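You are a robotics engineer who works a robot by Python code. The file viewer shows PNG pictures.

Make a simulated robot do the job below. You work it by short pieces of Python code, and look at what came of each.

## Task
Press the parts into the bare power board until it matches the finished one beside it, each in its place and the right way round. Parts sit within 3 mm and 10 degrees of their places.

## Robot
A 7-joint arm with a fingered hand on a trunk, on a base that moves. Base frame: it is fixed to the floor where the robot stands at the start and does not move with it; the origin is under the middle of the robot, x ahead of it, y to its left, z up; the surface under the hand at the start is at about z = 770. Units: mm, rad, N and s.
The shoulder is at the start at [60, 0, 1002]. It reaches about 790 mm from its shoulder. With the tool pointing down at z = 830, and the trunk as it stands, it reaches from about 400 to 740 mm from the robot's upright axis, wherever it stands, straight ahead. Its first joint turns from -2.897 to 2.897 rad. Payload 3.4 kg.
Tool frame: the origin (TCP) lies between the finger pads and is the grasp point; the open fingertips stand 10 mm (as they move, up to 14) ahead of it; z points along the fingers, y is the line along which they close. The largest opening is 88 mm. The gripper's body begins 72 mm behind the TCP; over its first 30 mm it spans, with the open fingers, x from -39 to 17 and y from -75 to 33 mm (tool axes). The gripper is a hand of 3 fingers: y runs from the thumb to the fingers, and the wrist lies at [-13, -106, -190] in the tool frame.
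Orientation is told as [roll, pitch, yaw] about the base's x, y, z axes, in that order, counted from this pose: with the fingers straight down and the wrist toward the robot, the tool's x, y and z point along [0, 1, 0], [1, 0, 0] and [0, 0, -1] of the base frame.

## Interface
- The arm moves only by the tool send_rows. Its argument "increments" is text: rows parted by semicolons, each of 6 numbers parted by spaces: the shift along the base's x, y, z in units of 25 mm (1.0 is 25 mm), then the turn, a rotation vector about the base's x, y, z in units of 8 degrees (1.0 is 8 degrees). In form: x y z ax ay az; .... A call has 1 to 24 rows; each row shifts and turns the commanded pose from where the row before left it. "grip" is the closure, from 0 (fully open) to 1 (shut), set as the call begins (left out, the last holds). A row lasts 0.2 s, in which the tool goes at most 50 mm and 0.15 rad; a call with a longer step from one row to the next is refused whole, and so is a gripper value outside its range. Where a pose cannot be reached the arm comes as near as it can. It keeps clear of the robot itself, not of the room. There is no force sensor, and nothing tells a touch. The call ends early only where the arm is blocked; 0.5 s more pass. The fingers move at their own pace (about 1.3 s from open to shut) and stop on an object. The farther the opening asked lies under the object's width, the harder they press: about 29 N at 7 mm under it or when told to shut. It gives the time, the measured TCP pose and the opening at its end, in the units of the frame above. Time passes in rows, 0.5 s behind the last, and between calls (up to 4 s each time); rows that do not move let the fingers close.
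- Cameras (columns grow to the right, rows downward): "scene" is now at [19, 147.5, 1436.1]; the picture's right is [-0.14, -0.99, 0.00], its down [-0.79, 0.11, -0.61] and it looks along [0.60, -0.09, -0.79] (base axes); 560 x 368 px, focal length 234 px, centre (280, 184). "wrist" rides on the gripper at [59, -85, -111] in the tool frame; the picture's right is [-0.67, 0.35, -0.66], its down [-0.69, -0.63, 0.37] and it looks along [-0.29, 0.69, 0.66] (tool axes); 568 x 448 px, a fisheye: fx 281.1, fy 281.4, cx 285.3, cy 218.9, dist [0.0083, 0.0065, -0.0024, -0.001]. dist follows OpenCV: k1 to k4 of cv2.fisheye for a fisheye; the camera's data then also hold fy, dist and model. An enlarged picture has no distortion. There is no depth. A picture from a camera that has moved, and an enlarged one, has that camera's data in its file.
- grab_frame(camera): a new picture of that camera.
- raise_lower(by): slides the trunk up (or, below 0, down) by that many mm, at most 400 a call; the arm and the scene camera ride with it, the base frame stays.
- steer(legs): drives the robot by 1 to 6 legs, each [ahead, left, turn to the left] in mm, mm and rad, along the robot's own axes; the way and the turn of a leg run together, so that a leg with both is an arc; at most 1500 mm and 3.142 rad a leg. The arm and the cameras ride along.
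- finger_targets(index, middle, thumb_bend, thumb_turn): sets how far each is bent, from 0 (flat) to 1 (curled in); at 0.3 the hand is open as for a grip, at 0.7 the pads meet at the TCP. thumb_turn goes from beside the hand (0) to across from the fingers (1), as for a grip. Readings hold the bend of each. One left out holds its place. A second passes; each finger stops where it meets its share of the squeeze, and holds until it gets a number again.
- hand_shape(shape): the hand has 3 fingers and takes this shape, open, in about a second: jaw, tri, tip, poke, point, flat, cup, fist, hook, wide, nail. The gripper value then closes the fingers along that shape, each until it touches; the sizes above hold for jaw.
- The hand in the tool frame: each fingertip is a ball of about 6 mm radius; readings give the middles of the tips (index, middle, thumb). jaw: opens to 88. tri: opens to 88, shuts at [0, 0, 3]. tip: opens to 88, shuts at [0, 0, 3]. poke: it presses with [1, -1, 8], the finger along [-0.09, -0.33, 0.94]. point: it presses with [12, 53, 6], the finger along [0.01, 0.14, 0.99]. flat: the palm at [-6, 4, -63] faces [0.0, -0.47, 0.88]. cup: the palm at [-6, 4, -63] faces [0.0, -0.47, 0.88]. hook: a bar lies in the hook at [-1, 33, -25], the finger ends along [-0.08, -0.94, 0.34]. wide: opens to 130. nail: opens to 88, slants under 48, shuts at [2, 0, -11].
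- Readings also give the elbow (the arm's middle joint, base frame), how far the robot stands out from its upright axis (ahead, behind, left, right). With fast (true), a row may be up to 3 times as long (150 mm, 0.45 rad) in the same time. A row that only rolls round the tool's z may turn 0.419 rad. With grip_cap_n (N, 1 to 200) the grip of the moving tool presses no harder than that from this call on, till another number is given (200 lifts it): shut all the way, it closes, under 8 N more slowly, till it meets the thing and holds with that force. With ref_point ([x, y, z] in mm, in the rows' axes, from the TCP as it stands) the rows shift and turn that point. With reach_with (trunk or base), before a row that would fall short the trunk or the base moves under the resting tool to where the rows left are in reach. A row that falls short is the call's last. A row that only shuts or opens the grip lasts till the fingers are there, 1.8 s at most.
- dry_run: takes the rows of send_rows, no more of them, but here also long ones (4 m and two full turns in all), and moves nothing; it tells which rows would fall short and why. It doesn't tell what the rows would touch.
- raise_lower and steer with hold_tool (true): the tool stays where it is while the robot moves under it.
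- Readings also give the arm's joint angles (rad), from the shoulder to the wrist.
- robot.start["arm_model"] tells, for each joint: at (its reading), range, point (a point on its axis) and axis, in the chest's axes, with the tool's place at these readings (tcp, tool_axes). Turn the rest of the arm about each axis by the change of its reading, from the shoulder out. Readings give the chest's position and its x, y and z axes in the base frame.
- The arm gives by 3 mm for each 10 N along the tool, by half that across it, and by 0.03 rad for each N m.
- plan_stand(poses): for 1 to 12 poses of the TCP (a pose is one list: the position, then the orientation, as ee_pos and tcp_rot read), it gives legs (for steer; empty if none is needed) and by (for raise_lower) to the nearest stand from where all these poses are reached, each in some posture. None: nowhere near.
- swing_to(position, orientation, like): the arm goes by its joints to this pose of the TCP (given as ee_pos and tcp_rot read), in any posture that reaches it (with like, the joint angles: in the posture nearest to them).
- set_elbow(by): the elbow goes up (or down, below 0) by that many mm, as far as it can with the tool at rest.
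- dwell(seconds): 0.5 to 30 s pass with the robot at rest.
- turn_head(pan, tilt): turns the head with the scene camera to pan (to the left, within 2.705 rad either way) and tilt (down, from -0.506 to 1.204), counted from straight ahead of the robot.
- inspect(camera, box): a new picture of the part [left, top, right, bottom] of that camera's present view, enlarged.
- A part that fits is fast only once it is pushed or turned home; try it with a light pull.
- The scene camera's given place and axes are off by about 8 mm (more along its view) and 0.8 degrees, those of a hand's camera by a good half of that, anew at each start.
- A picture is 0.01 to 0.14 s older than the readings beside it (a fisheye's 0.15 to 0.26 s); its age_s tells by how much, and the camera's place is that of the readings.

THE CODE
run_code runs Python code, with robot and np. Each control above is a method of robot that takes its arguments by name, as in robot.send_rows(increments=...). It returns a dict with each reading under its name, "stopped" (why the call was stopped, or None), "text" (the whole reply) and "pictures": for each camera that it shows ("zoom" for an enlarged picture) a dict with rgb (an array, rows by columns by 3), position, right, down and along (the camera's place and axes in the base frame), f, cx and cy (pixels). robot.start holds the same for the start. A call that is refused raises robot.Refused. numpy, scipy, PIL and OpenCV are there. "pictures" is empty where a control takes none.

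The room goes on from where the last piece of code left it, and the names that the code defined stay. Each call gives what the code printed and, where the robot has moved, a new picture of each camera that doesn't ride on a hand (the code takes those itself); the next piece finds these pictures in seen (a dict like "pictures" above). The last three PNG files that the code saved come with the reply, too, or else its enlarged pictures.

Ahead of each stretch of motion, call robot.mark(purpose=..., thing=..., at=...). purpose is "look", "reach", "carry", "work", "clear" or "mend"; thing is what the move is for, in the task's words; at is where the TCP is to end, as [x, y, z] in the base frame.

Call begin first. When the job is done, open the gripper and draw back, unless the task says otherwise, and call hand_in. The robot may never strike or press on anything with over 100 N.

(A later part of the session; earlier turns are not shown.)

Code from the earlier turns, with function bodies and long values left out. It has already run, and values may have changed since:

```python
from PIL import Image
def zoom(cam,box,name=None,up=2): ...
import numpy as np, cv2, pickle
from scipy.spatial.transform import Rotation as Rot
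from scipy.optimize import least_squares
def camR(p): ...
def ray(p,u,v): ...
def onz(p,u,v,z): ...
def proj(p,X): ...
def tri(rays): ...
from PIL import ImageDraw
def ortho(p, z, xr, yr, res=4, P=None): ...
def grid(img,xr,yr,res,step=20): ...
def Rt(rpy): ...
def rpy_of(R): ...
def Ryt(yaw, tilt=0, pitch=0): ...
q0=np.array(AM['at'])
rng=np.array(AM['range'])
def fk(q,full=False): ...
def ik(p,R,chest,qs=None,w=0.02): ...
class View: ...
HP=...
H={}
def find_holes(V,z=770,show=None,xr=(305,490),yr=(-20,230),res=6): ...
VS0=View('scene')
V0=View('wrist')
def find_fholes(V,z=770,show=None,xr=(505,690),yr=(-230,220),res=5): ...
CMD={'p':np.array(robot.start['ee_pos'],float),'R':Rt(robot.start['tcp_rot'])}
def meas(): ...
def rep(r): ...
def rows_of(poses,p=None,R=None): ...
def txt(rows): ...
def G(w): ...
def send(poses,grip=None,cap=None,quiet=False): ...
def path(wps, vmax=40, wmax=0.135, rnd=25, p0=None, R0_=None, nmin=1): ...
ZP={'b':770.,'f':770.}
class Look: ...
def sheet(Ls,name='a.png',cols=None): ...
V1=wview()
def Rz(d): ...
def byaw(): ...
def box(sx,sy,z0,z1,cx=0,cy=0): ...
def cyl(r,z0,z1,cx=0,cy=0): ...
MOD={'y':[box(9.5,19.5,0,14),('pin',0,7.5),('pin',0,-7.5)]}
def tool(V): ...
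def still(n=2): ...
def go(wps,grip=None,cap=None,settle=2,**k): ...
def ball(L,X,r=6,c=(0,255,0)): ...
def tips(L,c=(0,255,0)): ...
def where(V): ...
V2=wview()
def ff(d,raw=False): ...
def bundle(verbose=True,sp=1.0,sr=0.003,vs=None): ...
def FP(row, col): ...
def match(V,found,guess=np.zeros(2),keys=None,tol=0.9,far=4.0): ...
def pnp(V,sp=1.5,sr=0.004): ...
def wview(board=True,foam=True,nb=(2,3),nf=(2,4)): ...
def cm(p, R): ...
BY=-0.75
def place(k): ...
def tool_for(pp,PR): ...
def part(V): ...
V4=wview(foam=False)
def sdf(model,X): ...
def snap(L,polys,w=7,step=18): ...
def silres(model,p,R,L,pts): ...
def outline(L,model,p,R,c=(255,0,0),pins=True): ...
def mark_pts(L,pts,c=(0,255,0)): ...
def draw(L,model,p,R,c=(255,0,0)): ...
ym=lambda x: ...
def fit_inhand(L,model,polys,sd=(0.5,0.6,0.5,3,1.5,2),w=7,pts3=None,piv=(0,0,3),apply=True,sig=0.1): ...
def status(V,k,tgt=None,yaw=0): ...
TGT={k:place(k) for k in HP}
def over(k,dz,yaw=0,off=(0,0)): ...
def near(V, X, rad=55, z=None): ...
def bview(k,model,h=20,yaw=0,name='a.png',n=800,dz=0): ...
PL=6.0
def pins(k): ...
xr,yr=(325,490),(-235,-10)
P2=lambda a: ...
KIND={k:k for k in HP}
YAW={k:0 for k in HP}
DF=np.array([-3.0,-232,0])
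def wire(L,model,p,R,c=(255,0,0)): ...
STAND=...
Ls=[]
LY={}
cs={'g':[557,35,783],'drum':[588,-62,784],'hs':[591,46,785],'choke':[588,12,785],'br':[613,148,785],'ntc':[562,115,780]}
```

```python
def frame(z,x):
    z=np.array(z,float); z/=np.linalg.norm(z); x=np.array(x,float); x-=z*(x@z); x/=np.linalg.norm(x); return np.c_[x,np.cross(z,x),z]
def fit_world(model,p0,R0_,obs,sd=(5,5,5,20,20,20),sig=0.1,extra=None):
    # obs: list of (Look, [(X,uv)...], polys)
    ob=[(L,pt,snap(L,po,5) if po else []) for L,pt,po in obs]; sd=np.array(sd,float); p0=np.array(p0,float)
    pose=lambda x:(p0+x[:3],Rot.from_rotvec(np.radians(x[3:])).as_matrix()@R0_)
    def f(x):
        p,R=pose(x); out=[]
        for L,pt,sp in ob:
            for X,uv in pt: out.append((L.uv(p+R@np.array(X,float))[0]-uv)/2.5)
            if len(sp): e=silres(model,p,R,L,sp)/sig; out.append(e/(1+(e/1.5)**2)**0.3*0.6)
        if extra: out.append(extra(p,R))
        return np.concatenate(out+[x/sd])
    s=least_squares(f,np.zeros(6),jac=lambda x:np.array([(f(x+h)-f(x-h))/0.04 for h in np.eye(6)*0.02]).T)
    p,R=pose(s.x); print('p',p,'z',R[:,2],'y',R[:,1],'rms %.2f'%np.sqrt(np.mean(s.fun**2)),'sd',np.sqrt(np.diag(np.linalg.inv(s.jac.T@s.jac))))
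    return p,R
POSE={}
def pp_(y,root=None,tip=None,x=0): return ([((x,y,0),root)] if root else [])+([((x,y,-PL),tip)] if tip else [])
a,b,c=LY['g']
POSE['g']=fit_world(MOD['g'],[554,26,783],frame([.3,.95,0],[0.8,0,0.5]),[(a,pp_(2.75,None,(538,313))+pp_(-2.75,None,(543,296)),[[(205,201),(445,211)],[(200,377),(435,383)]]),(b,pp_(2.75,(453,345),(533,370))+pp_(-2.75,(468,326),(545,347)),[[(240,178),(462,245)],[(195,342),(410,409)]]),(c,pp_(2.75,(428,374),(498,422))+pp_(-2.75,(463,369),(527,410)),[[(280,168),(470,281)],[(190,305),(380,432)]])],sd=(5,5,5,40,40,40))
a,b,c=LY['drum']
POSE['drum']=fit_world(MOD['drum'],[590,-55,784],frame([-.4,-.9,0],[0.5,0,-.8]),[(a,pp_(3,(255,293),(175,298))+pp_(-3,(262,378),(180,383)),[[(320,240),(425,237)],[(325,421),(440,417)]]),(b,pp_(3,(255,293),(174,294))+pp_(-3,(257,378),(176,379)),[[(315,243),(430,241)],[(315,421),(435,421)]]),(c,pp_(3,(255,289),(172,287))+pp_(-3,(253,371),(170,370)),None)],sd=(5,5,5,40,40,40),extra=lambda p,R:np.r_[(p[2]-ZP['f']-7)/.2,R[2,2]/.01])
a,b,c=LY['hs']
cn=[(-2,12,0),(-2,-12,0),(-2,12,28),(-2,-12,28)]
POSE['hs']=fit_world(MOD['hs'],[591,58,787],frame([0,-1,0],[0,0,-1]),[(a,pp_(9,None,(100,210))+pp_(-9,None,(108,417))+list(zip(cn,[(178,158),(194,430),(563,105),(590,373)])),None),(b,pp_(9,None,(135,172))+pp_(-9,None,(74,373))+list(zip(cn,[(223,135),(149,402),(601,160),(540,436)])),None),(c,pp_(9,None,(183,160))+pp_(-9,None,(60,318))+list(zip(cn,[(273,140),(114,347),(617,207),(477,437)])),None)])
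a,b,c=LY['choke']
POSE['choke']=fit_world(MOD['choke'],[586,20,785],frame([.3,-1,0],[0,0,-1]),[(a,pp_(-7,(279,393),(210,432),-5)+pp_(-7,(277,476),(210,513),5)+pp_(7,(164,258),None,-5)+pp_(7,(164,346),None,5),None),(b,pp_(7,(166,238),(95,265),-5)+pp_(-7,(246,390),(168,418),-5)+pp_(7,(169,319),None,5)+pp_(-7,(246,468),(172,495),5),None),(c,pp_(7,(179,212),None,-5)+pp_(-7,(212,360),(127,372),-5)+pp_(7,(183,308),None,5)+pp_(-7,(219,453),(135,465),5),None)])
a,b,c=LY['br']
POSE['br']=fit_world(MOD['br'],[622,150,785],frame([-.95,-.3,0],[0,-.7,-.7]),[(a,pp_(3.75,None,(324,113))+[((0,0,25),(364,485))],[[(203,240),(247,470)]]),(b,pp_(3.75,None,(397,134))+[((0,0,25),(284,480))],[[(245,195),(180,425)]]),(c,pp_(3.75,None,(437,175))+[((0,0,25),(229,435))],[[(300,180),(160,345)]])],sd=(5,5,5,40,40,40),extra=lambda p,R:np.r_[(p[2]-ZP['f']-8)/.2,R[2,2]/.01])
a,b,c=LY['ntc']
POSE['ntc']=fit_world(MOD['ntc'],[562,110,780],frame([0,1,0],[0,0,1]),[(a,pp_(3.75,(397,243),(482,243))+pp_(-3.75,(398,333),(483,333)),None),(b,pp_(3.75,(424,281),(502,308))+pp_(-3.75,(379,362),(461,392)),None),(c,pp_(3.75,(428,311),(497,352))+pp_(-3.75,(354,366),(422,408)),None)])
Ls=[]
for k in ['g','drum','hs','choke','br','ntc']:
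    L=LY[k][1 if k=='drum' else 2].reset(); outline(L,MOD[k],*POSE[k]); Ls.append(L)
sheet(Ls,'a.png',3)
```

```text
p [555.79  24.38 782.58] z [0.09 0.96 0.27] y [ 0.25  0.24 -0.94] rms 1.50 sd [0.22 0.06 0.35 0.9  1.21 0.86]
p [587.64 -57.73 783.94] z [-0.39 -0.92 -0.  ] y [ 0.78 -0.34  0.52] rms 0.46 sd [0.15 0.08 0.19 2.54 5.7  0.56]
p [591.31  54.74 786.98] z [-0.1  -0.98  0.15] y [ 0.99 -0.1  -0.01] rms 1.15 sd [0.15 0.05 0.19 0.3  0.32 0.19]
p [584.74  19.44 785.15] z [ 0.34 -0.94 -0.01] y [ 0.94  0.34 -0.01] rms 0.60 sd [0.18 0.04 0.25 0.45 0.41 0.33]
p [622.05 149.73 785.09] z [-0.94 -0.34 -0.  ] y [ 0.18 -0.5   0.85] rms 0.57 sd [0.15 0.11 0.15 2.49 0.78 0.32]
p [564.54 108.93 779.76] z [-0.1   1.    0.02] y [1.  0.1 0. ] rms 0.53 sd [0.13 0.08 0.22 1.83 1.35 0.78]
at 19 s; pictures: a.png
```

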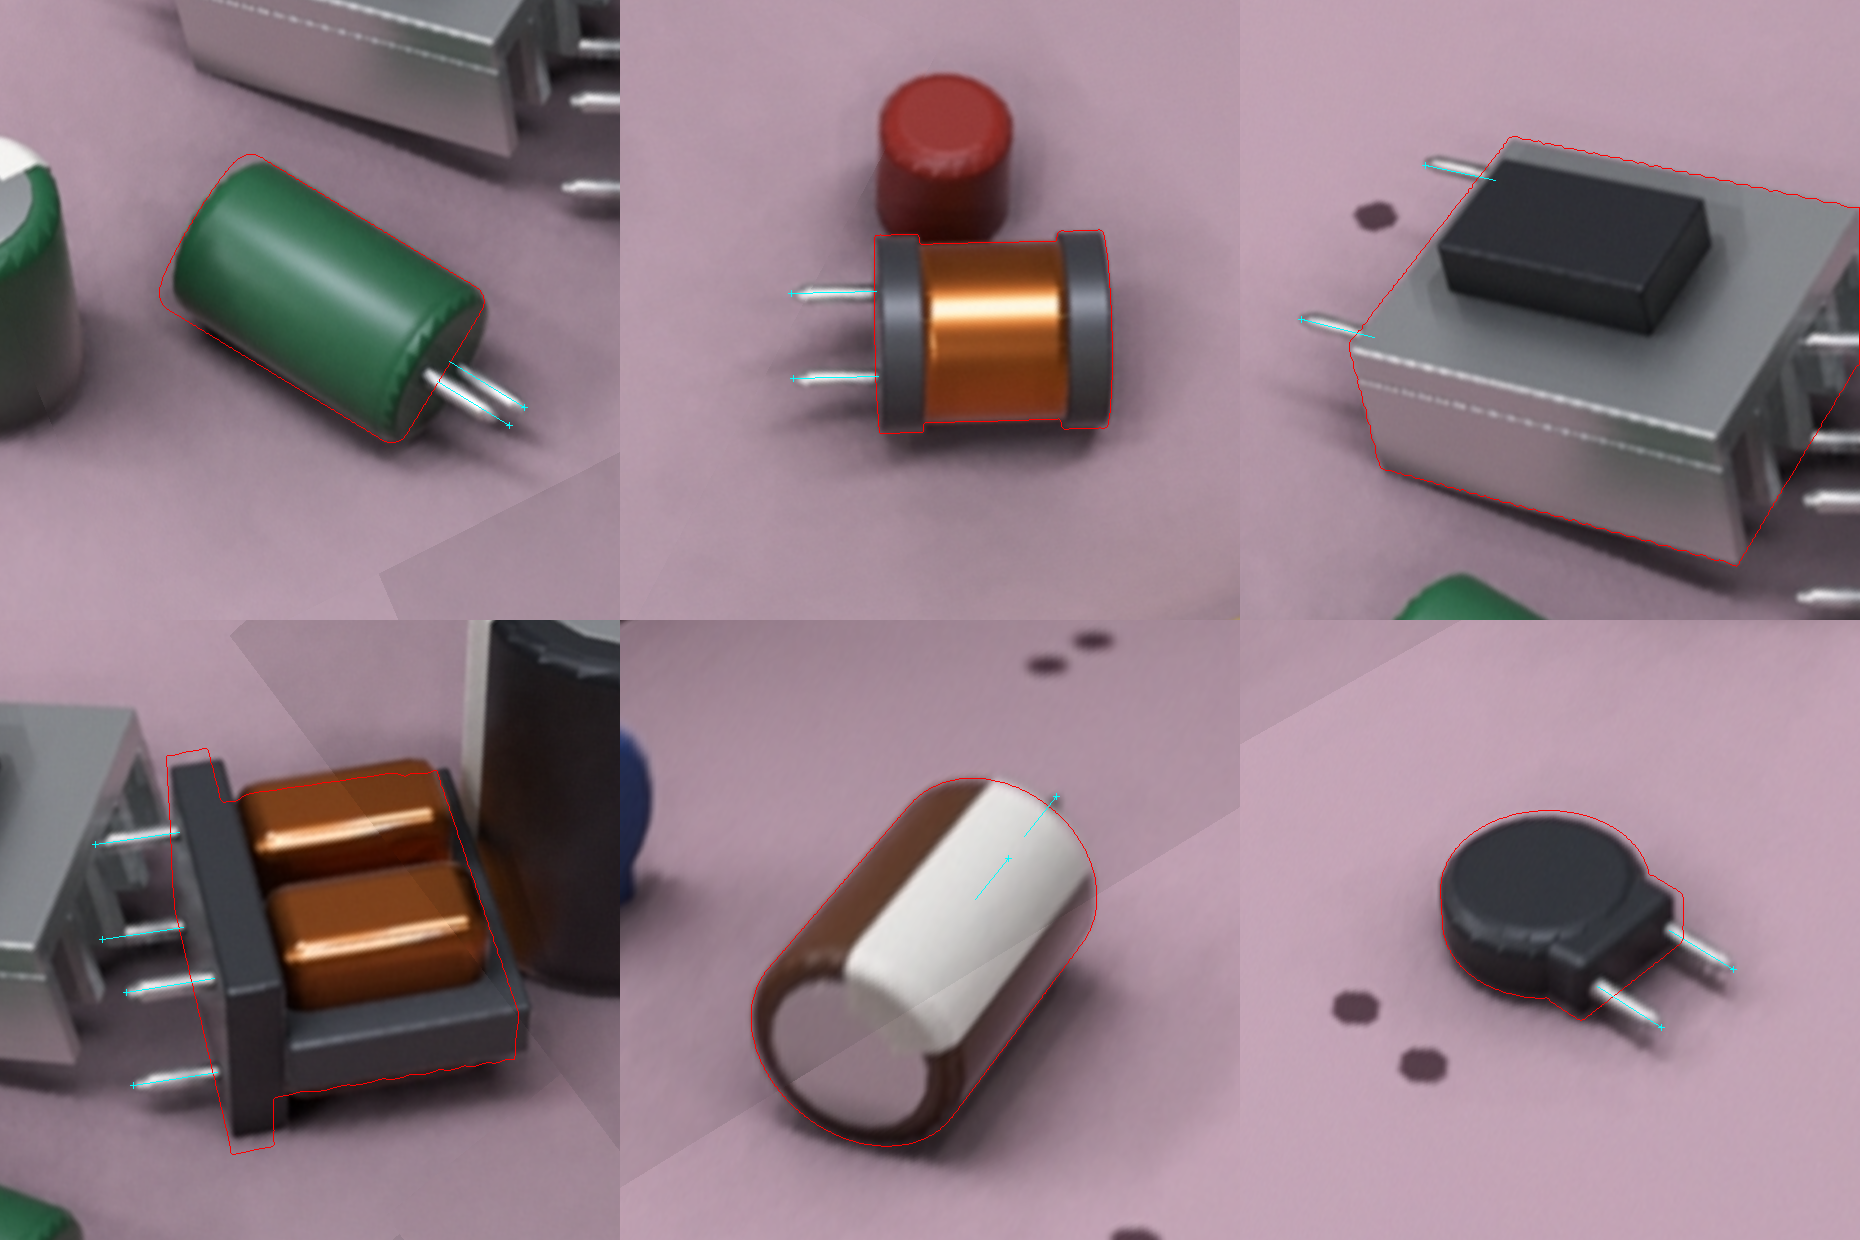

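```python
a,b,c=LY['g']
POSE['g']=fit_world(MOD['g'],[554,26,783],frame([.3,.95,0],np.cross([-.5,.15,.85],[.3,.95,0])),[(a,pp_(2.75,None,(538,313))+pp_(-2.75,None,(543,296)),[[(205,201),(445,211)],[(200,377),(435,383)]]),(b,pp_(2.75,(453,345),(533,370))+pp_(-2.75,(468,326),(545,347)),[[(240,178),(462,245)],[(195,342),(410,409)]]),(c,pp_(2.75,(428,374),(498,422))+pp_(-2.75,(463,369),(527,410)),[[(280,168),(470,281)],[(190,305),(380,432)]])],sd=(5,5,5,40,40,40))
MOD['choke']=[box(15,22,0,3.5),box(5,24,3.5,21),box(16,7.5,4,18,0,4.6)+(1.5,),box(16,7.5,4,18,0,-4.6)+(1.5,)]+pins('choke')
def handplane(V,x=0,res=5,shoot=False):
    tp,tR=tool(V); ys=np.arange(-90,80,1/res); zs=np.arange(-120,20,1/res); Y,Zz=np.meshgrid(ys,zs)
    img=V.sample(V.tocam(tp+np.c_[np.full(Y.size,x),Y.ravel(),Zz.ravel()]@tR.T),Y.shape); I=Image.fromarray(img); d=ImageDraw.Draw(I)
    for y in range(-80,80,20): d.line([((y+90)*res,0),((y+90)*res,700)],fill=(255,0,0)); d.text(((y+90)*res+2,2),str(y),fill=(255,255,0))
    for z in range(-100,20,20): d.line([(0,(z+120)*res),(850,(z+120)*res)],fill=(255,0,0)); d.text((2,(z+120)*res+2),str(z),fill=(255,255,0))
    return I
I=Image.new('RGB',(1700,1400))
for i,V in enumerate((V0,V1,V2,V4)): I.paste(handplane(V,8),(850*(i%2),700*(i//2)))
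I.save('a.png')
```

```text
p [556.24  24.42 781.89] z [ 0.28  0.96 -0.01] y [-0.69  0.21  0.69] rms 0.59 sd [0.2  0.06 0.32 1.08 1.19 0.49]
at 19 s; pictures: a.png
```

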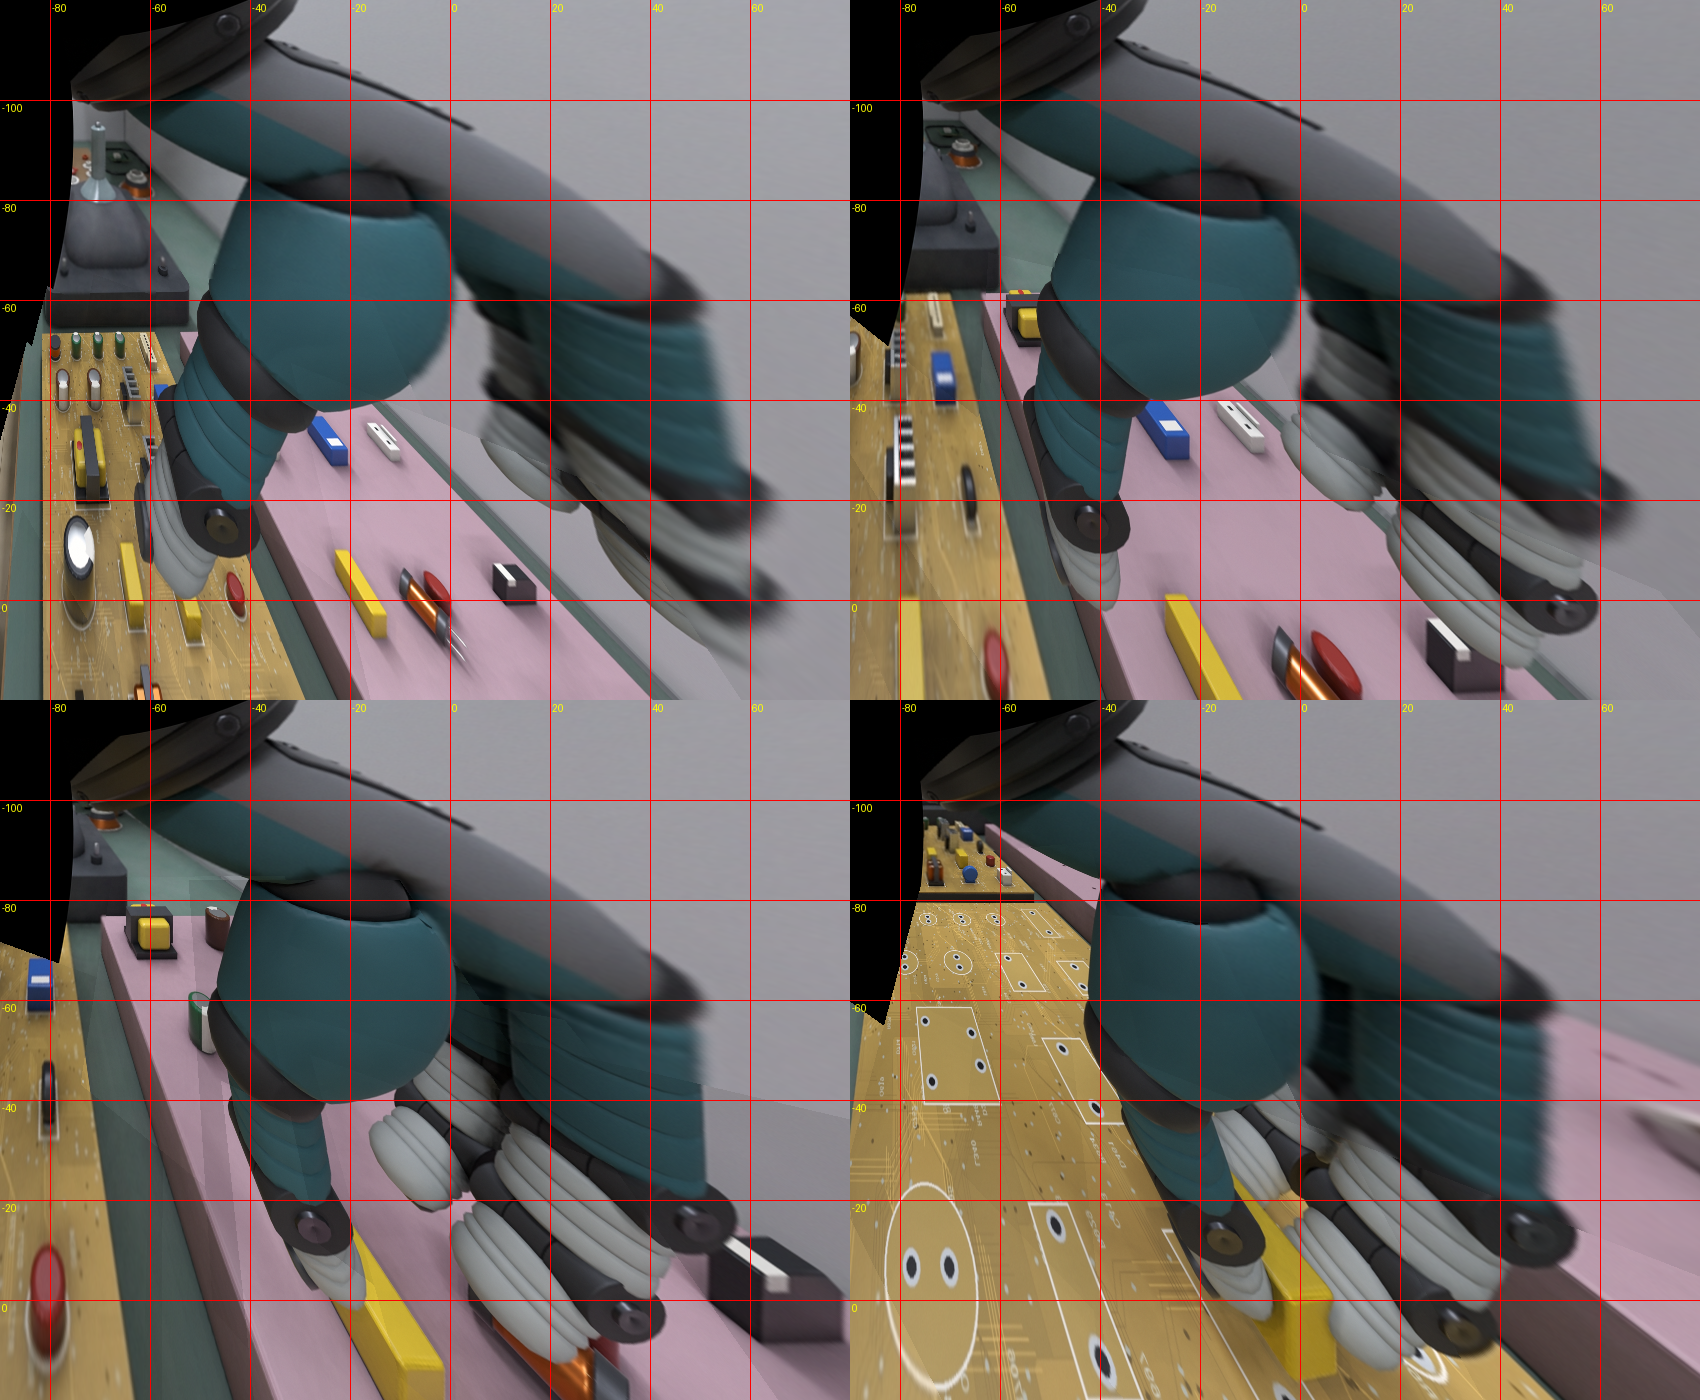

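```python
c=VS0.onz(np.array([(140+500/8-280)/234,(160+455/8-184)/234,1]),752); print(c)
LY['hdr']=[Look(V,c,h=32,n=900,shoot=False,up=[1,0,0.3]) for V in (V0,VS0)]
sheet(LY['hdr'],'a.png')
f=lambda u,v,z: VS0.onz(np.array([(u-280)/234,(v-184)/234,1]),z)
print('meter front bottom',f(140+770/8,160+183/8,742),f(140+365/8,160+222/8,742))
print('meter top',[f(228,123.5,z) for z in (860,880,900)],[f(229.5,151,z) for z in (860,880,900)])
print('wall',f(238+300/12.44,143+112/12.44,742))
Image.fromarray(VS0.full['rgb'][110:260,150:260]).resize((880,1200),Image.LANCZOS).save('b.png')
```

```text
[449.48 355.97 752.  ]
meter front bottom [587.64 241.24 742.  ] [590.93 428.85 742.  ]
meter top [array([794.8 , 250.59, 860.  ]), array([768.13, 247.24, 880.  ]), array([741.45, 243.88, 900.  ])] [array([638.99, 246.14, 860.  ]), array([617.69, 242.94, 880.  ]), array([596.4 , 239.74, 900.  ])]
wall [739.15 128.63 742.  ]
at 19 s; pictures: a.png, b.png
```

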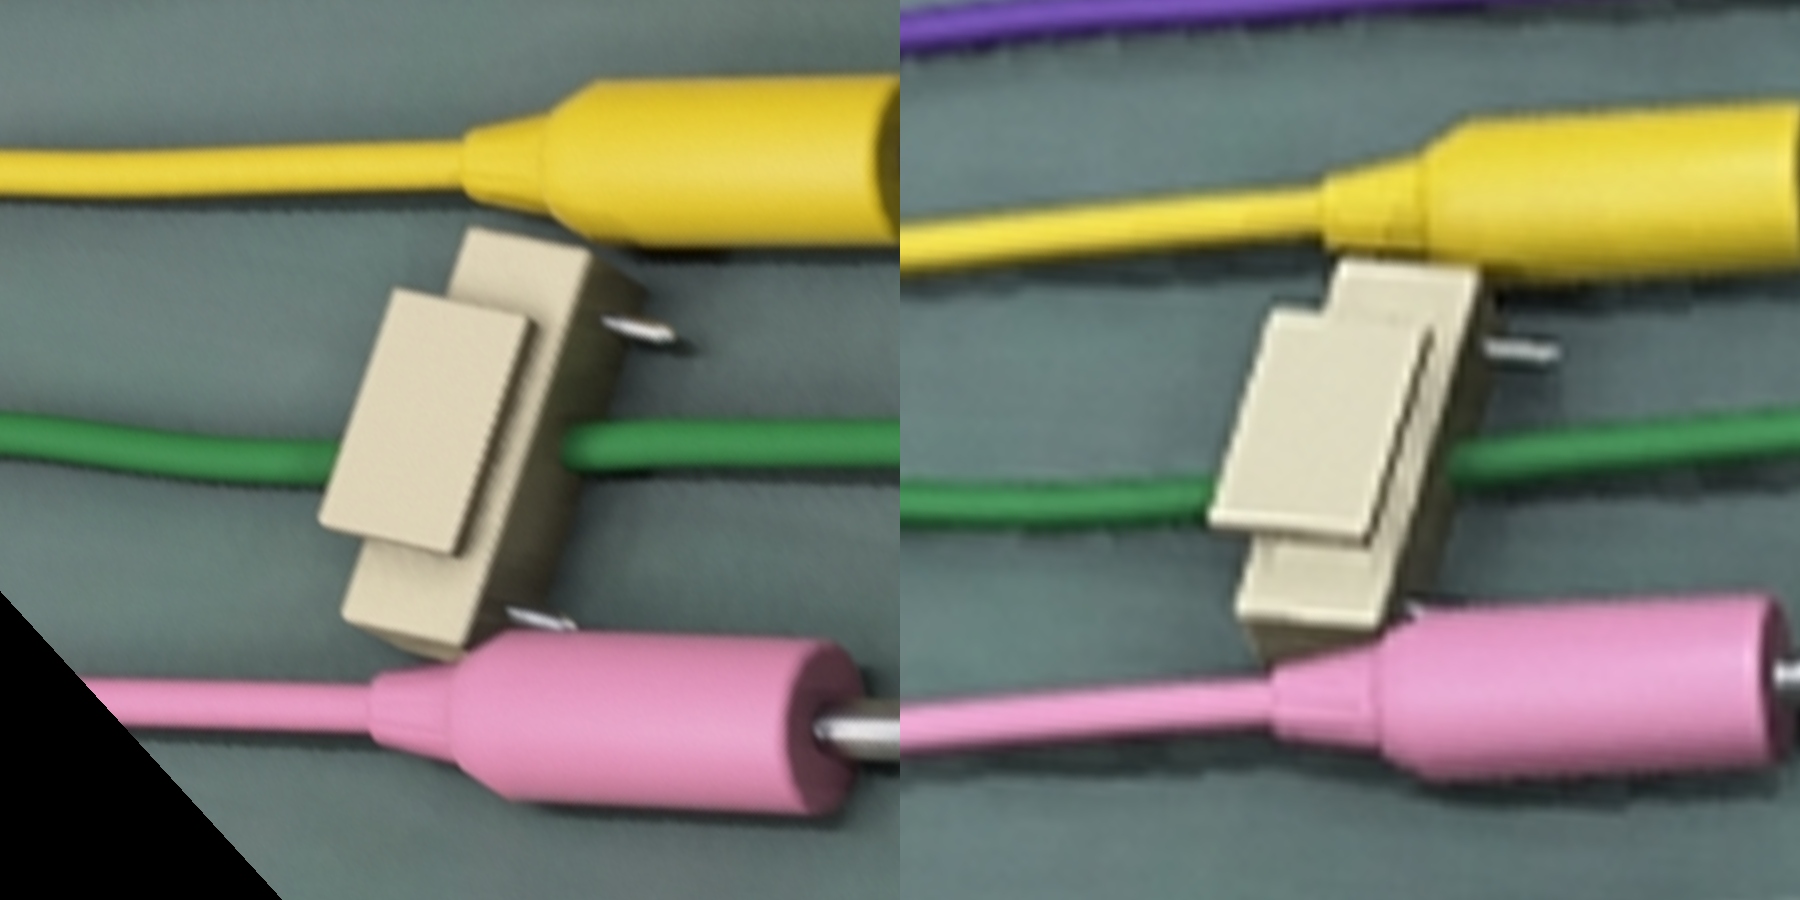

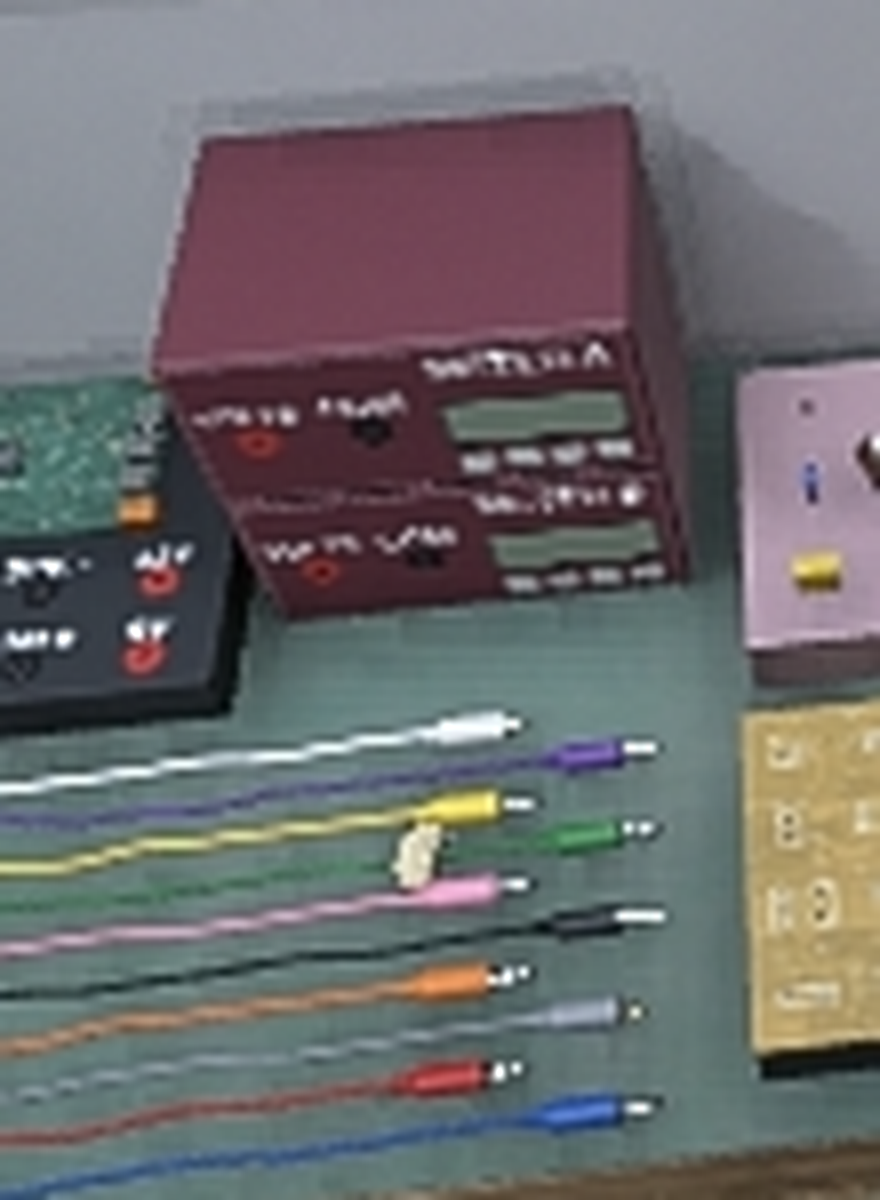

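```python
a,b=LY['hdr']
MOD['hdr']=[box(9,30,0,11),box(1.5,18,2,14,-5.25,0)]+P2(11)
# part frame: z to the top (+y world), x down, y = z cross x -> toward -x world
cn=[(-4.5,-15,11),(-4.5,-15,0),(-4.5,15,11),(-4.5,15,0)]
POSE['hdr']=fit_world(MOD['hdr'],[452,352,747],frame([.3,1,0],[0,0,-1]),[(a,list(zip(cn,[(470,227),(592,251),(341,613),(462,646)]))+pp_(-11,(603,320),(680,337))+pp_(11,(506,611),(580,630))+[((4.5,-15,0),(648,293))],None),(b,list(zip(cn,[(440,259),(579,266),(336,611),(483,625)]))+pp_(-11,(585,347),(662,353)),None)],sd=(10,10,10,20,20,20))
print('yellow tail',tri([a.ray(465,160),b.ray(425,213)]),tri([a.ray(548,165),b.ray(525,203)]))
print('pink tail',tri([a.ray(373,705),b.ray(375,706)]),tri([a.ray(455,712),b.ray(480,698)]))
for L in (a,b): L.reset(); wire(L,MOD['hdr'],*POSE['hdr'])
sheet([a,b])
for nm,uv in (('ytail',(465,160)),('ybody',(600,163)),('ptail',(373,705)),('pbody',(510,716)),('ppin',(820,730))): print(nm,a.onz(*uv,748),a.onz(*uv,745))
```

```text
p [449.88 350.14 746.67] z [0.17 0.99 0.  ] y [-0.98  0.17  0.02] rms 0.99 sd [0.1  0.12 0.21 0.79 0.47 0.29]
yellow tail (array([472.19, 360.57, 748.69]), [np.float64(0.3448101279202598), np.float64(0.34481012792030336)]) (array([471.25, 352.54, 750.25]), [np.float64(0.16400810133393762), np.float64(0.16400810133381638)])
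pink tail (array([431.4 , 361.31, 748.06]), [np.float64(0.34310516322775886), np.float64(0.3431051632279024)]) (array([430.58, 353.2 , 749.72]), [np.float64(0.37823898370785697), np.float64(0.37823898370790776)])
ytail [472.73 361.34 748.  ] [473.79 363.34 745.  ]
ybody [472.23 349.77 748.  ] [473.29 351.69 745.  ]
ptail [431.68 361.67 748.  ] [432.44 363.67 745.  ]
pbody [431.1  350.05 748.  ] [431.86 351.97 745.  ]
ppin [430.63 324.95 748.  ] [431.39 326.69 745.  ]
at 19 s; pictures: a.png
```

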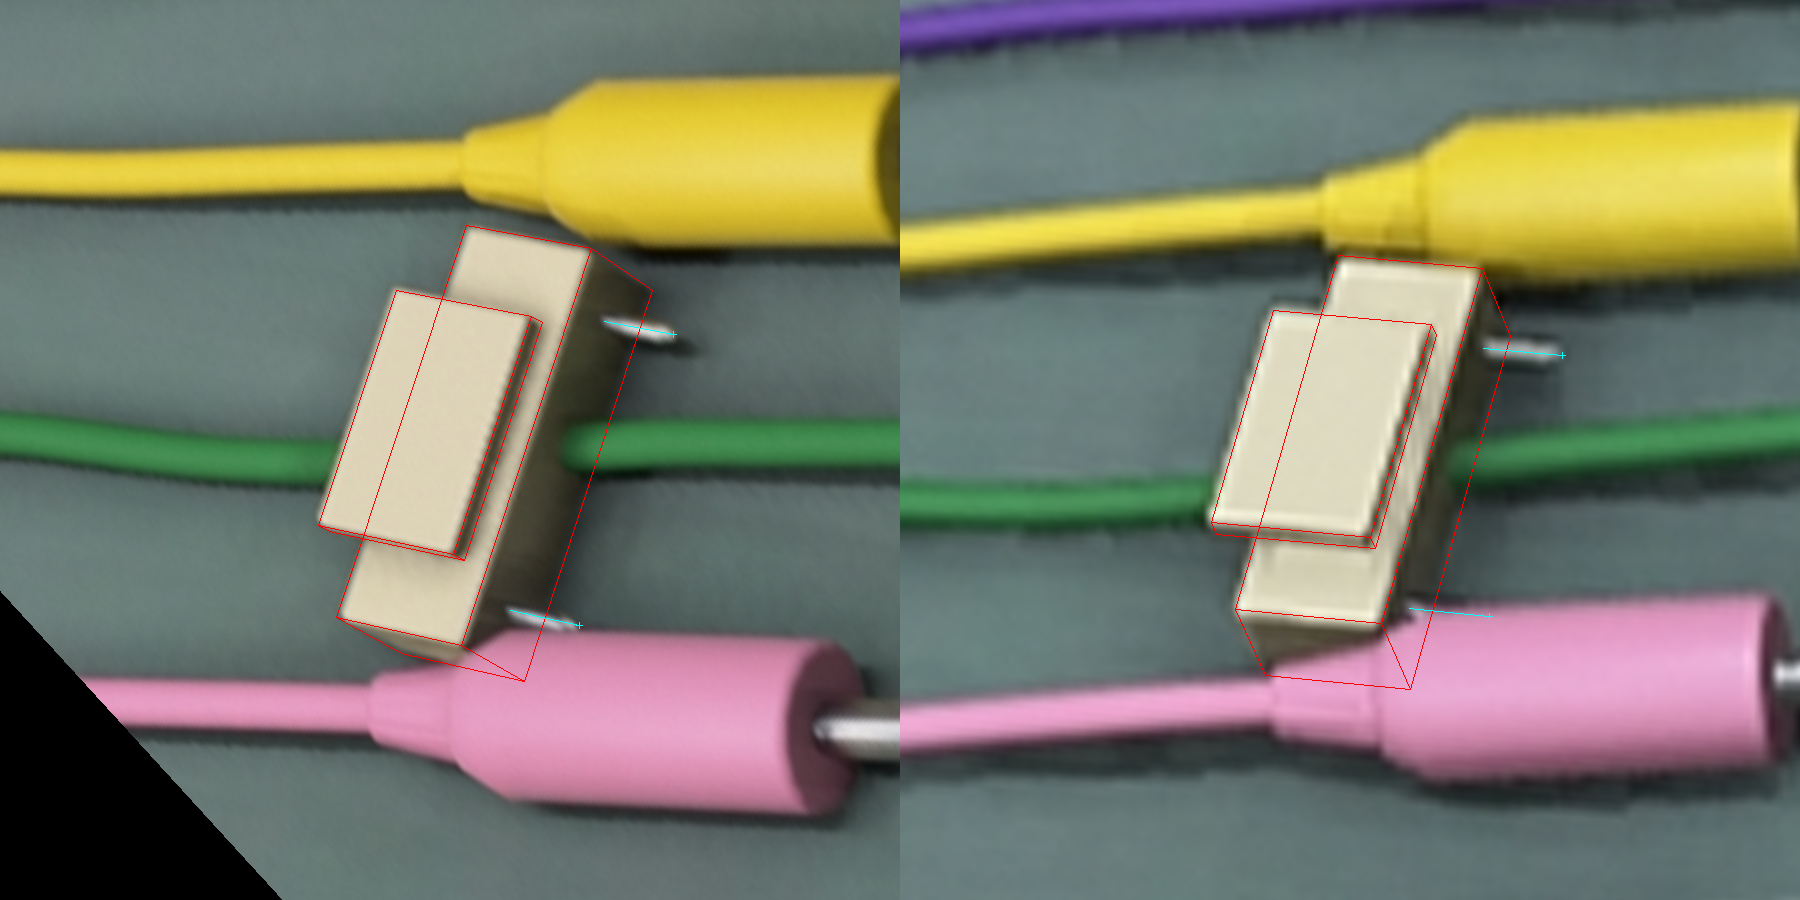

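```python
def seg(a,ra,b,rb,st=4):
    a=np.array(a,float);b=np.array(b,float); n=max(2,int(np.linalg.norm(b-a)/st)+1); t=np.linspace(0,1,n)[:,None]
    return np.c_[a+t*(b-a),ra+t*(rb-ra)]
def hand(w,shape='jaw'):
    t=w/2+6; S=[]
    I=lambda xs,ys: np.interp(t,xs,ys)
    for x in ((5.5,-9) if shape=='jaw' else (0,)):
        tip=(x,t,3.4); d=(x,I([6,10.3,17.5,35,50],[18,21,24.6,40.4,50]),I([6,10.3,17.5,35,50],[-3.5,-4.7,-7.4,-9.2,-10.5])); m=(x*1.1+(3 if x==0 else 0),I([6,10.3,17.5,35,50],[27,29.5,31.6,40.2,45]),I([10.3,17.5,35,50],[-26.4,-28,-30,-31.6])); k=(x*1.3+(8 if x==0 else 0),27,-60)
        S+=[seg(tip,6,d,7.3,3),seg(d,7.3,m,8.5),seg(m,8.5,k,11)]
    if shape!='jaw': S+=[seg((-12,27,-60),11,(-12,30,-30),9)]
    d=(0,-I([7.4,19,36.5,50],[16,27,42,47]),I([7.4,19,50],[-12.5,-15,-15])); m=(0,-I([7.4,19,36.5],[30,35,39]),-48)
    S+=[seg((0,-t,3),6.3,d,8.5,3),seg(d,8.5,m,12),seg(m,12,(0,-22,-68),19),seg((-3,10,-72),20,(-8,-25,-92),26,8),seg((-8,-25,-92),26,(-11,-52,-117),33,8),seg((-11,-52,-117),33,(-13,-106,-190),48,10),seg((55,-81,-109),19,(58,-88,-122),19),seg((55,-85,-120),10,(10,-75,-140),12,8)]
    return np.concatenate(S)
FOAM={k:(m,FP(r_,c_),Rz(BY+yw)) for k,(m,r_,c_,yw) in STAND.items()}
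for k in ('g','drum','hs','choke','br','ntc','hdr'): FOAM[k+'L']=(k,)+POSE[k]
MOD['meter']=[box(150,190,0,166)]; MOD['wall']=[box(100,2000,0,1000)]; MOD['foam']=[box(168,436,0,35)]; MOD['board']=[box(154,214,0,30)]; MOD['table']=[box(440,2000,0,20)]; MOD['joy']=[box(200,280,0,70)]
FIX={'meter':('meter',np.array([663,335,742.]),np.eye(3)),'wall':('wall',np.array([788,0,742.]),np.eye(3)),'foam':('foam',FP(1,3)-[0,0,35],Rz(BY)),'board':('board',np.array([408.5,110.5,742.]),Rz(BY)),'board2':('board',np.array([405.5,-121.5,742.]),Rz(BY)),'table':('table',np.array([520,0,722.]),np.eye(3)),'joy':('joy',np.array([490,-390,742.]),np.eye(3))}
for k in HP: FIX['F'+k]=(KIND[k],TGT[k]+DF,Rz(BY+YAW[k]))
BOARD={k:(KIND[k],TGT[k],Rz(BY+YAW[k])) for k in HP}
def clear(p,R,w,objs,shape='jaw',lim=3,skip=(),lift=(0,)):
    S=hand(w,shape); X0=p+S[:,:3]@R.T; out={}
    X=np.concatenate([X0+[0,0,l] for l in lift]); rr=np.tile(S[:,3],len(lift))
    for k,(m,pp,PR) in objs.items():
        if k in skip: continue
        d=(sdf(MOD[m],(X-pp)@PR)-rr).min()
        if d<lim: out[k]=round(float(d),1)
    return out
WID={'y':10,'var':5,'g':12.5,'hs':24,'big':22,'bridge':5,'fuse':9.5,'white':9,'relay':16,'br':16,'trafo':27,'drum':13,'choke':24,'ntc':15,'hdr':30}
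def vgrasp(pp,PR,gyaw,h,xo=-1.7,gx=0,pitch=0):
    # vertical grip: tool yaw relative to the part, ball centres h above the seat
    R=PR@Ryt(gyaw,0,pitch); return pp+PR@[gx,0,h]-R@[xo,0,3.2],R
def lgrasp(pp,PR,a,h,side,du=0,u=None):
    t=PR[:,2]; u=np.array([0,0,1.]) if u is None else np.array(u,float); u=u-t*(u@t); u/=np.linalg.norm(u)
    z=-(np.cos(np.radians(a))*u+np.sin(np.radians(a))*t); y=side*np.cross(t,u); R=np.c_[np.cross(y,z),y,z]
    return pp+t*h+u*du-R@[0,0,3.2],R
def moved(g,src,dst):
    D=dst[1]@src[1].T; return dst[0]+D@(g[0]-src[0]),D@g[1]
def reach(p,R,ch=(0,0,1001)):
    best=None
    for qs in (q0,np.array([0,.6,0,2,1.2,-.8,0]),np.array([0,.6,0,2,-1.2,-.8,0])):
        q,e=ik(p,R,np.array(ch,float),qs)
        if best is None or e<best: best=e
        if e<.5: break
    return round(best)
for k,h,du,dsts in (('ntc',9,3,[('ntc',0),('ntc',180)]),('br',16,0,[('br1',0),('br2',0)]),('drum',9,0,[('drum',0),('drum',180)]),('hs',14,-1,[('hs1',0),('hs2',0)]),('choke',14,0,[('choke',0),('choke',180)]),('g',13,0.5,[('g1',0),('g2',0),('g3',0)])):
    _,pp,PR=FOAM[k+'L']
    for side in (1,-1):
        for a in (35,45,55):
            g=lgrasp(pp,PR,a,h,side,du)
            if g[1][0,1]<-0.5: continue
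            print(k,'side',side,'a',a,'cam','down' if g[1][2,0]<0 else 'up','pick',clear(*g,WID[k]+6,{**FOAM,**FIX},'tip',2,[k+'L']),reach(*g))
            for d,yw in dsts:
                g2=moved(g,(pp,PR),(TGT[d],Rz(BY+yw)))
                print('      ->',d,yw,'wrist',(g2[0]+g2[1]@[-13,-106,-190]).round(),reach(*g2),clear(*g2,WID[k]+6,{**BOARD,**FIX,**{'s'+q:v for q,v in FOAM.items()}},'tip',2,[d]))
```

```text
ntc side 1 a 35 cam down pick {'foam': -0.1} 0
      -> ntc 0 wrist [634.  15. 881.] 10 {}
      -> ntc 180 wrist [299. 230. 881.] 0 {'y1': 1.9, 'hs2': 0.9, 'big': -0.1}
ntc side 1 a 45 cam down pick {'foam': -0.1} 0
      -> ntc 0 wrist [614.  15. 908.] 0 {}
      -> ntc 180 wrist [319. 230. 908.] 0 {'hs2': 0.9}
ntc side 1 a 55 cam down pick {'brL': -0.1, 'foam': -0.1} 0
      -> ntc 0 wrist [590.  15. 932.] 0 {}
      -> ntc 180 wrist [343. 229. 932.] 0 {'hs2': 1.2}
br side 1 a 35 cam down pick {'foam': 2.0} 0
      -> br1 0 wrist [391. 262. 888.] 0 {'br2': -7.1}
      -> br2 0 wrist [356. 262. 888.] 0 {'trafo': -6.9}
br side 1 a 45 cam down pick {} 0
      -> br1 0 wrist [402. 245. 915.] 0 {'br2': -4.7}
      -> br2 0 wrist [367. 245. 915.] 0 {'trafo': -5.1}
br side 1 a 55 cam down pick {'foam': 2.0} 0
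      -> br1 0 wrist [415. 224. 939.] 0 {'br2': -2.3}
      -> br2 0 wrist [380. 225. 939.] 0 {'trafo': -1.8}
br side -1 a 35 cam up pick {'foam': 2.0} 0
      -> br1 0 wrist [219. 138. 909.] 14 {'br2': -7.3}
      -> br2 0 wrist [184. 139. 909.] 32 {'trafo': -7.3}
br side -1 a 45 cam up pick {} 0
      -> br1 0 wrist [231. 118. 934.] 23 {'br2': -5.1}
      -> br2 0 wrist [196. 119. 934.] 45 {'trafo': -5.6}
br side -1 a 55 cam up pick {'foam': 2.0} 0
      -> br1 0 wrist [245.  95. 954.] 28 {'br2': -2.7}
      -> br2 0 wrist [210.  96. 954.] 53 {'trafo': -2.9}
drum side -1 a 35 cam up pick {'fuse': -7.1, 'foam': 0.9} 0
      -> drum 0 wrist [162.  16. 902.] 100 {'br2': -6.1}
      -> drum 180 wrist [530.  35. 902.] 0 {'g3': -2.7, 'Fbridge': 1.9}
drum side -1 a 45 cam up pick {'fuse': -7.2, 'foam': 0.9} 0
      -> drum 0 wrist [182.   4. 927.] 101 {'br2': -6.7}
      -> drum 180 wrist [511.  48. 927.] 0 {'g3': -0.2}
drum side -1 a 55 cam up pick {'fuse': -7.2, 'relay': -1.3, 'foam': 0.9} 0
      -> drum 0 wrist [205. -11. 947.] 83 {'br2': -5.6}
      -> drum 180 wrist [488.  62. 947.] 0 {}
hs side -1 a 35 cam up pick {'gL': -2.2} 0
      -> hs1 0 wrist [275.  13. 907.] 10 {'big': 0.7}
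      -> hs2 0 wrist [272. -35. 907.] 10 {'trafo': -0.8}
hs side -1 a 45 cam up pick {'big': -1.4, 'gL': -2.2} 0
      -> hs1 0 wrist [298.  13. 932.] 0 {'hs2': 1.9}
      -> hs2 0 wrist [296. -35. 932.] 0 {}
hs side -1 a 55 cam up pick {'big': -7.3, 'gL': -2.3} 0
      -> hs1 0 wrist [326.  13. 952.] 0 {'hs2': 0.3}
      -> hs2 0 wrist [323. -35. 952.] 0 {}
choke side -1 a 35 cam up pick {'foam': 1.9} 0
      -> choke 0 wrist [240.  92. 907.] 22 {'y2': 0.1, 'big': -9.9}
      -> choke 180 wrist [543. 302. 907.] 38 {'y2': -2.4, 'meter': -3.3}
choke side -1 a 45 cam up pick {'foam': 1.9} 0
      -> choke 0 wrist [264.  92. 932.] 11 {'y2': 0.1, 'big': -4.6}
      -> choke 180 wrist [520. 302. 932.] 9 {'y2': -1.6}
choke side -1 a 55 cam up pick {'foam': 1.9} 0
      -> choke 0 wrist [291.  92. 952.] 0 {'y2': 0.1, 'big': 0.6}
      -> choke 180 wrist [493. 303. 952.] 0 {'y2': -0.9}
g side 1 a 35 cam down pick {'gA': -6.7, 'hsL': -11.0, 'foam': -0.8} 0
      -> g1 0 wrist [385. 217. 885.] 0 {'hs2': -8.9, 'g2': -2.9, 'g3': -3.7}
      -> g2 0 wrist [357. 217. 885.] 0 {'g3': -2.8, 'br1': -0.6, 'drum': -2.3}
      -> g3 0 wrist [329. 218. 885.] 0 {'br1': -2.9, 'drum': -1.7}
g side 1 a 45 cam down pick {'gA': -7.7, 'hsL': -11.4, 'foam': -0.8} 0
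      -> g1 0 wrist [400. 203. 912.] 0 {'hs2': -4.7, 'g2': -0.7, 'g3': 1.2}
      -> g2 0 wrist [371. 203. 912.] 0 {'g3': -0.7}
      -> g3 0 wrist [343. 204. 912.] 0 {'br1': -1.6, 'drum': -0.1}
g side 1 a 55 cam down pick {'gA': -8.4, 'hsL': -11.6, 'foam': -0.9} 0
      -> g1 0 wrist [417. 186. 936.] 0 {'hs2': -0.2, 'g2': 1.4}
      -> g2 0 wrist [389. 186. 936.] 0 {'g3': 1.4}
      -> g3 0 wrist [361. 186. 936.] 0 {'br1': 0.3, 'drum': 1.5}
at 19 s; pictures: none, as the robot has not moved
```

```python
GH={'y':11,'var':10,'g':14,'hs':21,'big':26,'bridge':11,'fuse':7,'white':7.5,'relay':11,'br':18,'trafo':20}
for k,dsts,gy in (('y',['y2'],[0,180]),('var',['var'],[0,180]),('gA',['g3'],[0,-45,-90,-135,180]),('gB',['g2'],[-60,-90,-120,90]),('hs',['hs2'],[90,-90]),('big',['big'],[0,-45,-90]),('bridge',['bridge'],[0,180]),('fuse',['fuse'],[0,67,90,-90]),('white',['white'],[0,90,-90]),('relay',['relay'],[0,90,-90]),('br',['br2'],[-45,-60,-90,-120,-135,90]),('trafo',['trafo'],[0,-90])):
    m,pp,PR=FOAM[k]
    for y_ in gy:
        w=WID[m]
        if m=='trafo' and y_%180: w=33
        if m=='white' and y_%180: w=16
        if m=='relay' and y_%180: w=20
        g=vgrasp(pp,PR,y_,GH[m],gx=4 if m=='hs' else 0); d=dsts[0]; g2=moved(g,(pp,PR),BOARD[d][1:])
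        yw=lambda R: round(np.degrees(rpy_of(R)[2]))
        print(k,'pickyaw',yw(g[1]),reach(*g),reach(*g,ch=(60,-100,1001)),clear(*g,w+7,{**FOAM,**FIX},'jaw',1,[k,'foam']),'| place',yw(g2[1]),reach(*g2),reach(*g2,ch=(60,-100,1001)),clear(*g2,w+6,{**BOARD,**FIX},'jaw',1.5,[d,'board']))
```

```text
y pickyaw -1 0 0 {} | place -1 0 0 {'big': -6.0}
y pickyaw 179 41 28 {} | place 179 0 0 {'big': -7.8}
var pickyaw 89 0 0 {} | place 89 0 0 {}
var pickyaw -91 25 29 {'brL': -1.0, 'meter': -27.9} | place -91 0 0 {'y1': 0.1}
gA pickyaw 89 0 0 {} | place -1 32 48 {'g2': -2.8, 'drum': -3.0}
gA pickyaw 44 0 0 {} | place -46 0 0 {'g2': -0.3}
gA pickyaw -1 0 0 {'gL': -0.4} | place -91 0 0 {}
gA pickyaw -46 0 0 {'gL': -1.2} | place -136 0 0 {'drum': -1.4}
gA pickyaw -91 0 0 {'gL': -1.8} | place 179 0 0 {'g2': -3.1, 'drum': -2.2}
gB pickyaw 119 11 0 {} | place -61 0 0 {}
gB pickyaw 89 0 0 {} | place -91 0 0 {}
gB pickyaw 59 0 0 {} | place -121 0 0 {}
gB pickyaw -91 0 0 {} | place 89 0 0 {}
hs pickyaw -91 13 0 {} | place 89 0 0 {}
hs pickyaw 89 30 0 {} | place -91 0 0 {}
big pickyaw 89 0 0 {} | place -1 4 0 {}
big pickyaw 44 0 0 {} | place -46 0 0 {}
big pickyaw -1 0 0 {} | place -91 0 0 {}
bridge pickyaw 89 45 0 {} | place -1 0 0 {}
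bridge pickyaw -91 10 0 {} | place 179 0 0 {}
fuse pickyaw -1 0 0 {'drumL': -9.4} | place -1 0 0 {}
fuse pickyaw 66 0 0 {} | place 66 0 0 {'white': 0.9}
fuse pickyaw 89 2 0 {'drumL': -1.2} | place 89 0 0 {}
fuse pickyaw -91 0 0 {} | place -91 0 0 {}
white pickyaw -1 0 0 {} | place -1 0 0 {}
white pickyaw 89 61 0 {} | place 89 0 0 {}
white pickyaw -91 9 0 {} | place -91 0 0 {}
relay pickyaw -1 0 0 {} | place -1 0 0 {'hs2': -3.5}
relay pickyaw 89 19 0 {} | place 89 0 0 {}
relay pickyaw -91 0 0 {} | place -91 0 0 {}
br pickyaw 134 82 7 {} | place -46 0 0 {}
br pickyaw 119 72 0 {} | place -61 0 0 {}
br pickyaw 89 40 0 {} | place -91 0 0 {}
br pickyaw 59 0 0 {} | place -121 0 0 {}
br pickyaw 44 0 0 {} | place -136 0 0 {}
br pickyaw -91 0 0 {} | place 89 0 0 {'trafo': 1.1}
trafo pickyaw 89 1 0 {} | place -1 12 0 {}
trafo pickyaw -1 0 0 {} | place -91 0 0 {}
at 19 s; pictures: none, as the robot has not moved
```

```python
PL1={}
def addl(k,h,du,side,a,d,yw):
    _,pp,PR=FOAM[k+'L']; g=lgrasp(pp,PR,a,h,side,du); PL1[k+' pick']=g; PL1[k+' place']=moved(g,(pp,PR),(TGT[d],Rz(BY+yw)))
addl('br',16,0,-1,45,'br1',0); addl('ntc',9,3,1,40,'ntc',180); addl('drum',9,0,-1,50,'drum',180); addl('hs',14,-1,-1,40,'hs1',0); addl('choke',14,0,-1,50,'choke',0); addl('g',13,.5,1,45,'g1',0)
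PL1['fuse']=vgrasp(*FOAM['fuse'][1:],-90,7); PL1['hdr lift']=(np.array([451,356,752.]),Ryt(-100))
def margin(p,R,ch):
    best=(1e9,0,None)
    for qs in (q0,np.array([0,.6,0,2,1.2,-.8,0]),np.array([0,.6,0,2,-1.2,-.8,0])):
        q,e=ik(p,R,np.array(ch,float),qs)
        m=np.minimum(q-rng[:,0],rng[:,1]-q).min()
        if (round(e),-m)<(round(best[0]),-best[1]): best=(e,m,q)
    return best
for ch in ([0,0,1001],[0,0,1080],[-40,0,1001],[-40,0,1050],[-60,30,1001],[-80,0,960]):
    print(ch,{k:(round(m[0]),round(float(m[1]),2)) for k,g in PL1.items() for m in [margin(*g,ch)] if m[0]>.5 or m[1]<.25})
```

```text
[0, 0, 1001] {'br place': (23, 0.05), 'hs place': (5, 0.05), 'choke place': (3, 0.05), 'hdr lift': (30, 0.13)}
[0, 0, 1080] {'br place': (0, 0.08), 'hs place': (0, 0.18), 'choke place': (0, 0.16), 'hdr lift': (40, 0.21)}
[-40, 0, 1001] {'br place': (0, 0.07), 'hs place': (0, 0.18), 'choke place': (0, 0.18), 'hdr lift': (52, 0.17)}
[-40, 0, 1050] {'br place': (0, 0.14), 'choke place': (0, 0.24), 'fuse': (1, 0.21), 'hdr lift': (57, 0.21)}
[-60, 30, 1001] {'br place': (0, 0.09), 'choke pick': (12, 0.21), 'choke place': (0, 0.22), 'fuse': (13, 0.21), 'hdr lift': (46, 0.18)}
[-80, 0, 960] {'br place': (0, 0.18), 'drum place': (0, 0.1), 'choke pick': (15, 0.21), 'fuse': (30, 0.21), 'hdr lift': (73, 0.18)}
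at 19 s; pictures: none, as the robot has not moved
```

```python
robot.mark(purpose='clear',thing='yellow capacitor',at=list(CMD['p']+[0,0,80]))
r=send([(CMD['p']+[0,0,-1.0],CMD['R'])]*2,grip=G(22))
r=robot.raise_lower(by=80); CMD['p']=CMD['p']+[0,0,80]; rep(r)
r=robot.hand_shape(shape='tip'); rep(r); print(r['text'])
V5=wview()
handplane(V5,8).save('a.png')
L=Look(V5,TGT['y1']+[0,0,8],h=18); outline(L,MOD['y'],TGT['y1'],Rz(BY),(0,0,255),False)
tp,tR=tool(V5); L2=Look(V5,tp+tR@[0,0,-20],h=75); tips(L2)
sheet([L,L2],'b.png')
```

```text
t 20.2 pos [429.  161.9 783. ] rpy [0.06 3.78 3.9 ] w 18.3 err [-0.23 -1.1  -0.28] [-0.15 -0.03 -0.21] stopped None
t 21.8 pos [430.5 162.9 863.4] rpy [0.17 3.78 3.9 ] w 23.0 err [ 1.27 -0.1   0.12] [-0.04 -0.02 -0.21] stopped None
t 22.6 pos [430.4 163.  863.7] rpy [0.23 3.78 3.95] w 78.3 err [ 1.17 -0.    0.42] [ 0.02 -0.02 -0.16] stopped None
clock: 22.6
ee_pos: [430.4, 163.0, 863.7]
tcp_rot: [0.004, 0.066, 0.069]
gripper_width: 78.3
shape: tip
bend: [0.32, 0.91, 0.35, 0.98]
fingertips: [[1.0, 46.0, 3.3], [-7.7, -3.0, -37.3], [-0.3, -49.3, 1.9]]
joint angles: [-1.059, 0.454, -0.62, 2.241, 0.223, -0.003, 0.267]
elbow: [147.2, 111.6, 1305.6]
trunk travel left (down, up): [-556.0, 34.0]
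robot x, y, heading: [2.5, -1.3, -0.002]
stands out: [484.0, 245.0, 238.0, 237.0]
chest position: [0.2, 0.4, 1081.8]
chest axes: [[1.0, 0.0, 0.0004], [0.0, 1.0, -0.0009], [-0.0004, 0.0009, 1.0]]
head pan, tilt: [-0.14, 0.92]
pnp n 41 rms 0.34 max 1.3 [ 0.05  0.03 -0.01] [-0.58  0.03  0.08]
tool [429.96 162.69 863.19] [0.18 3.65 4.03] minus cmd [ 0.72 -0.31 -0.09] [-0.02 -0.15 -0.08]
at 23 s; pictures: scene, a.png, b.png
```

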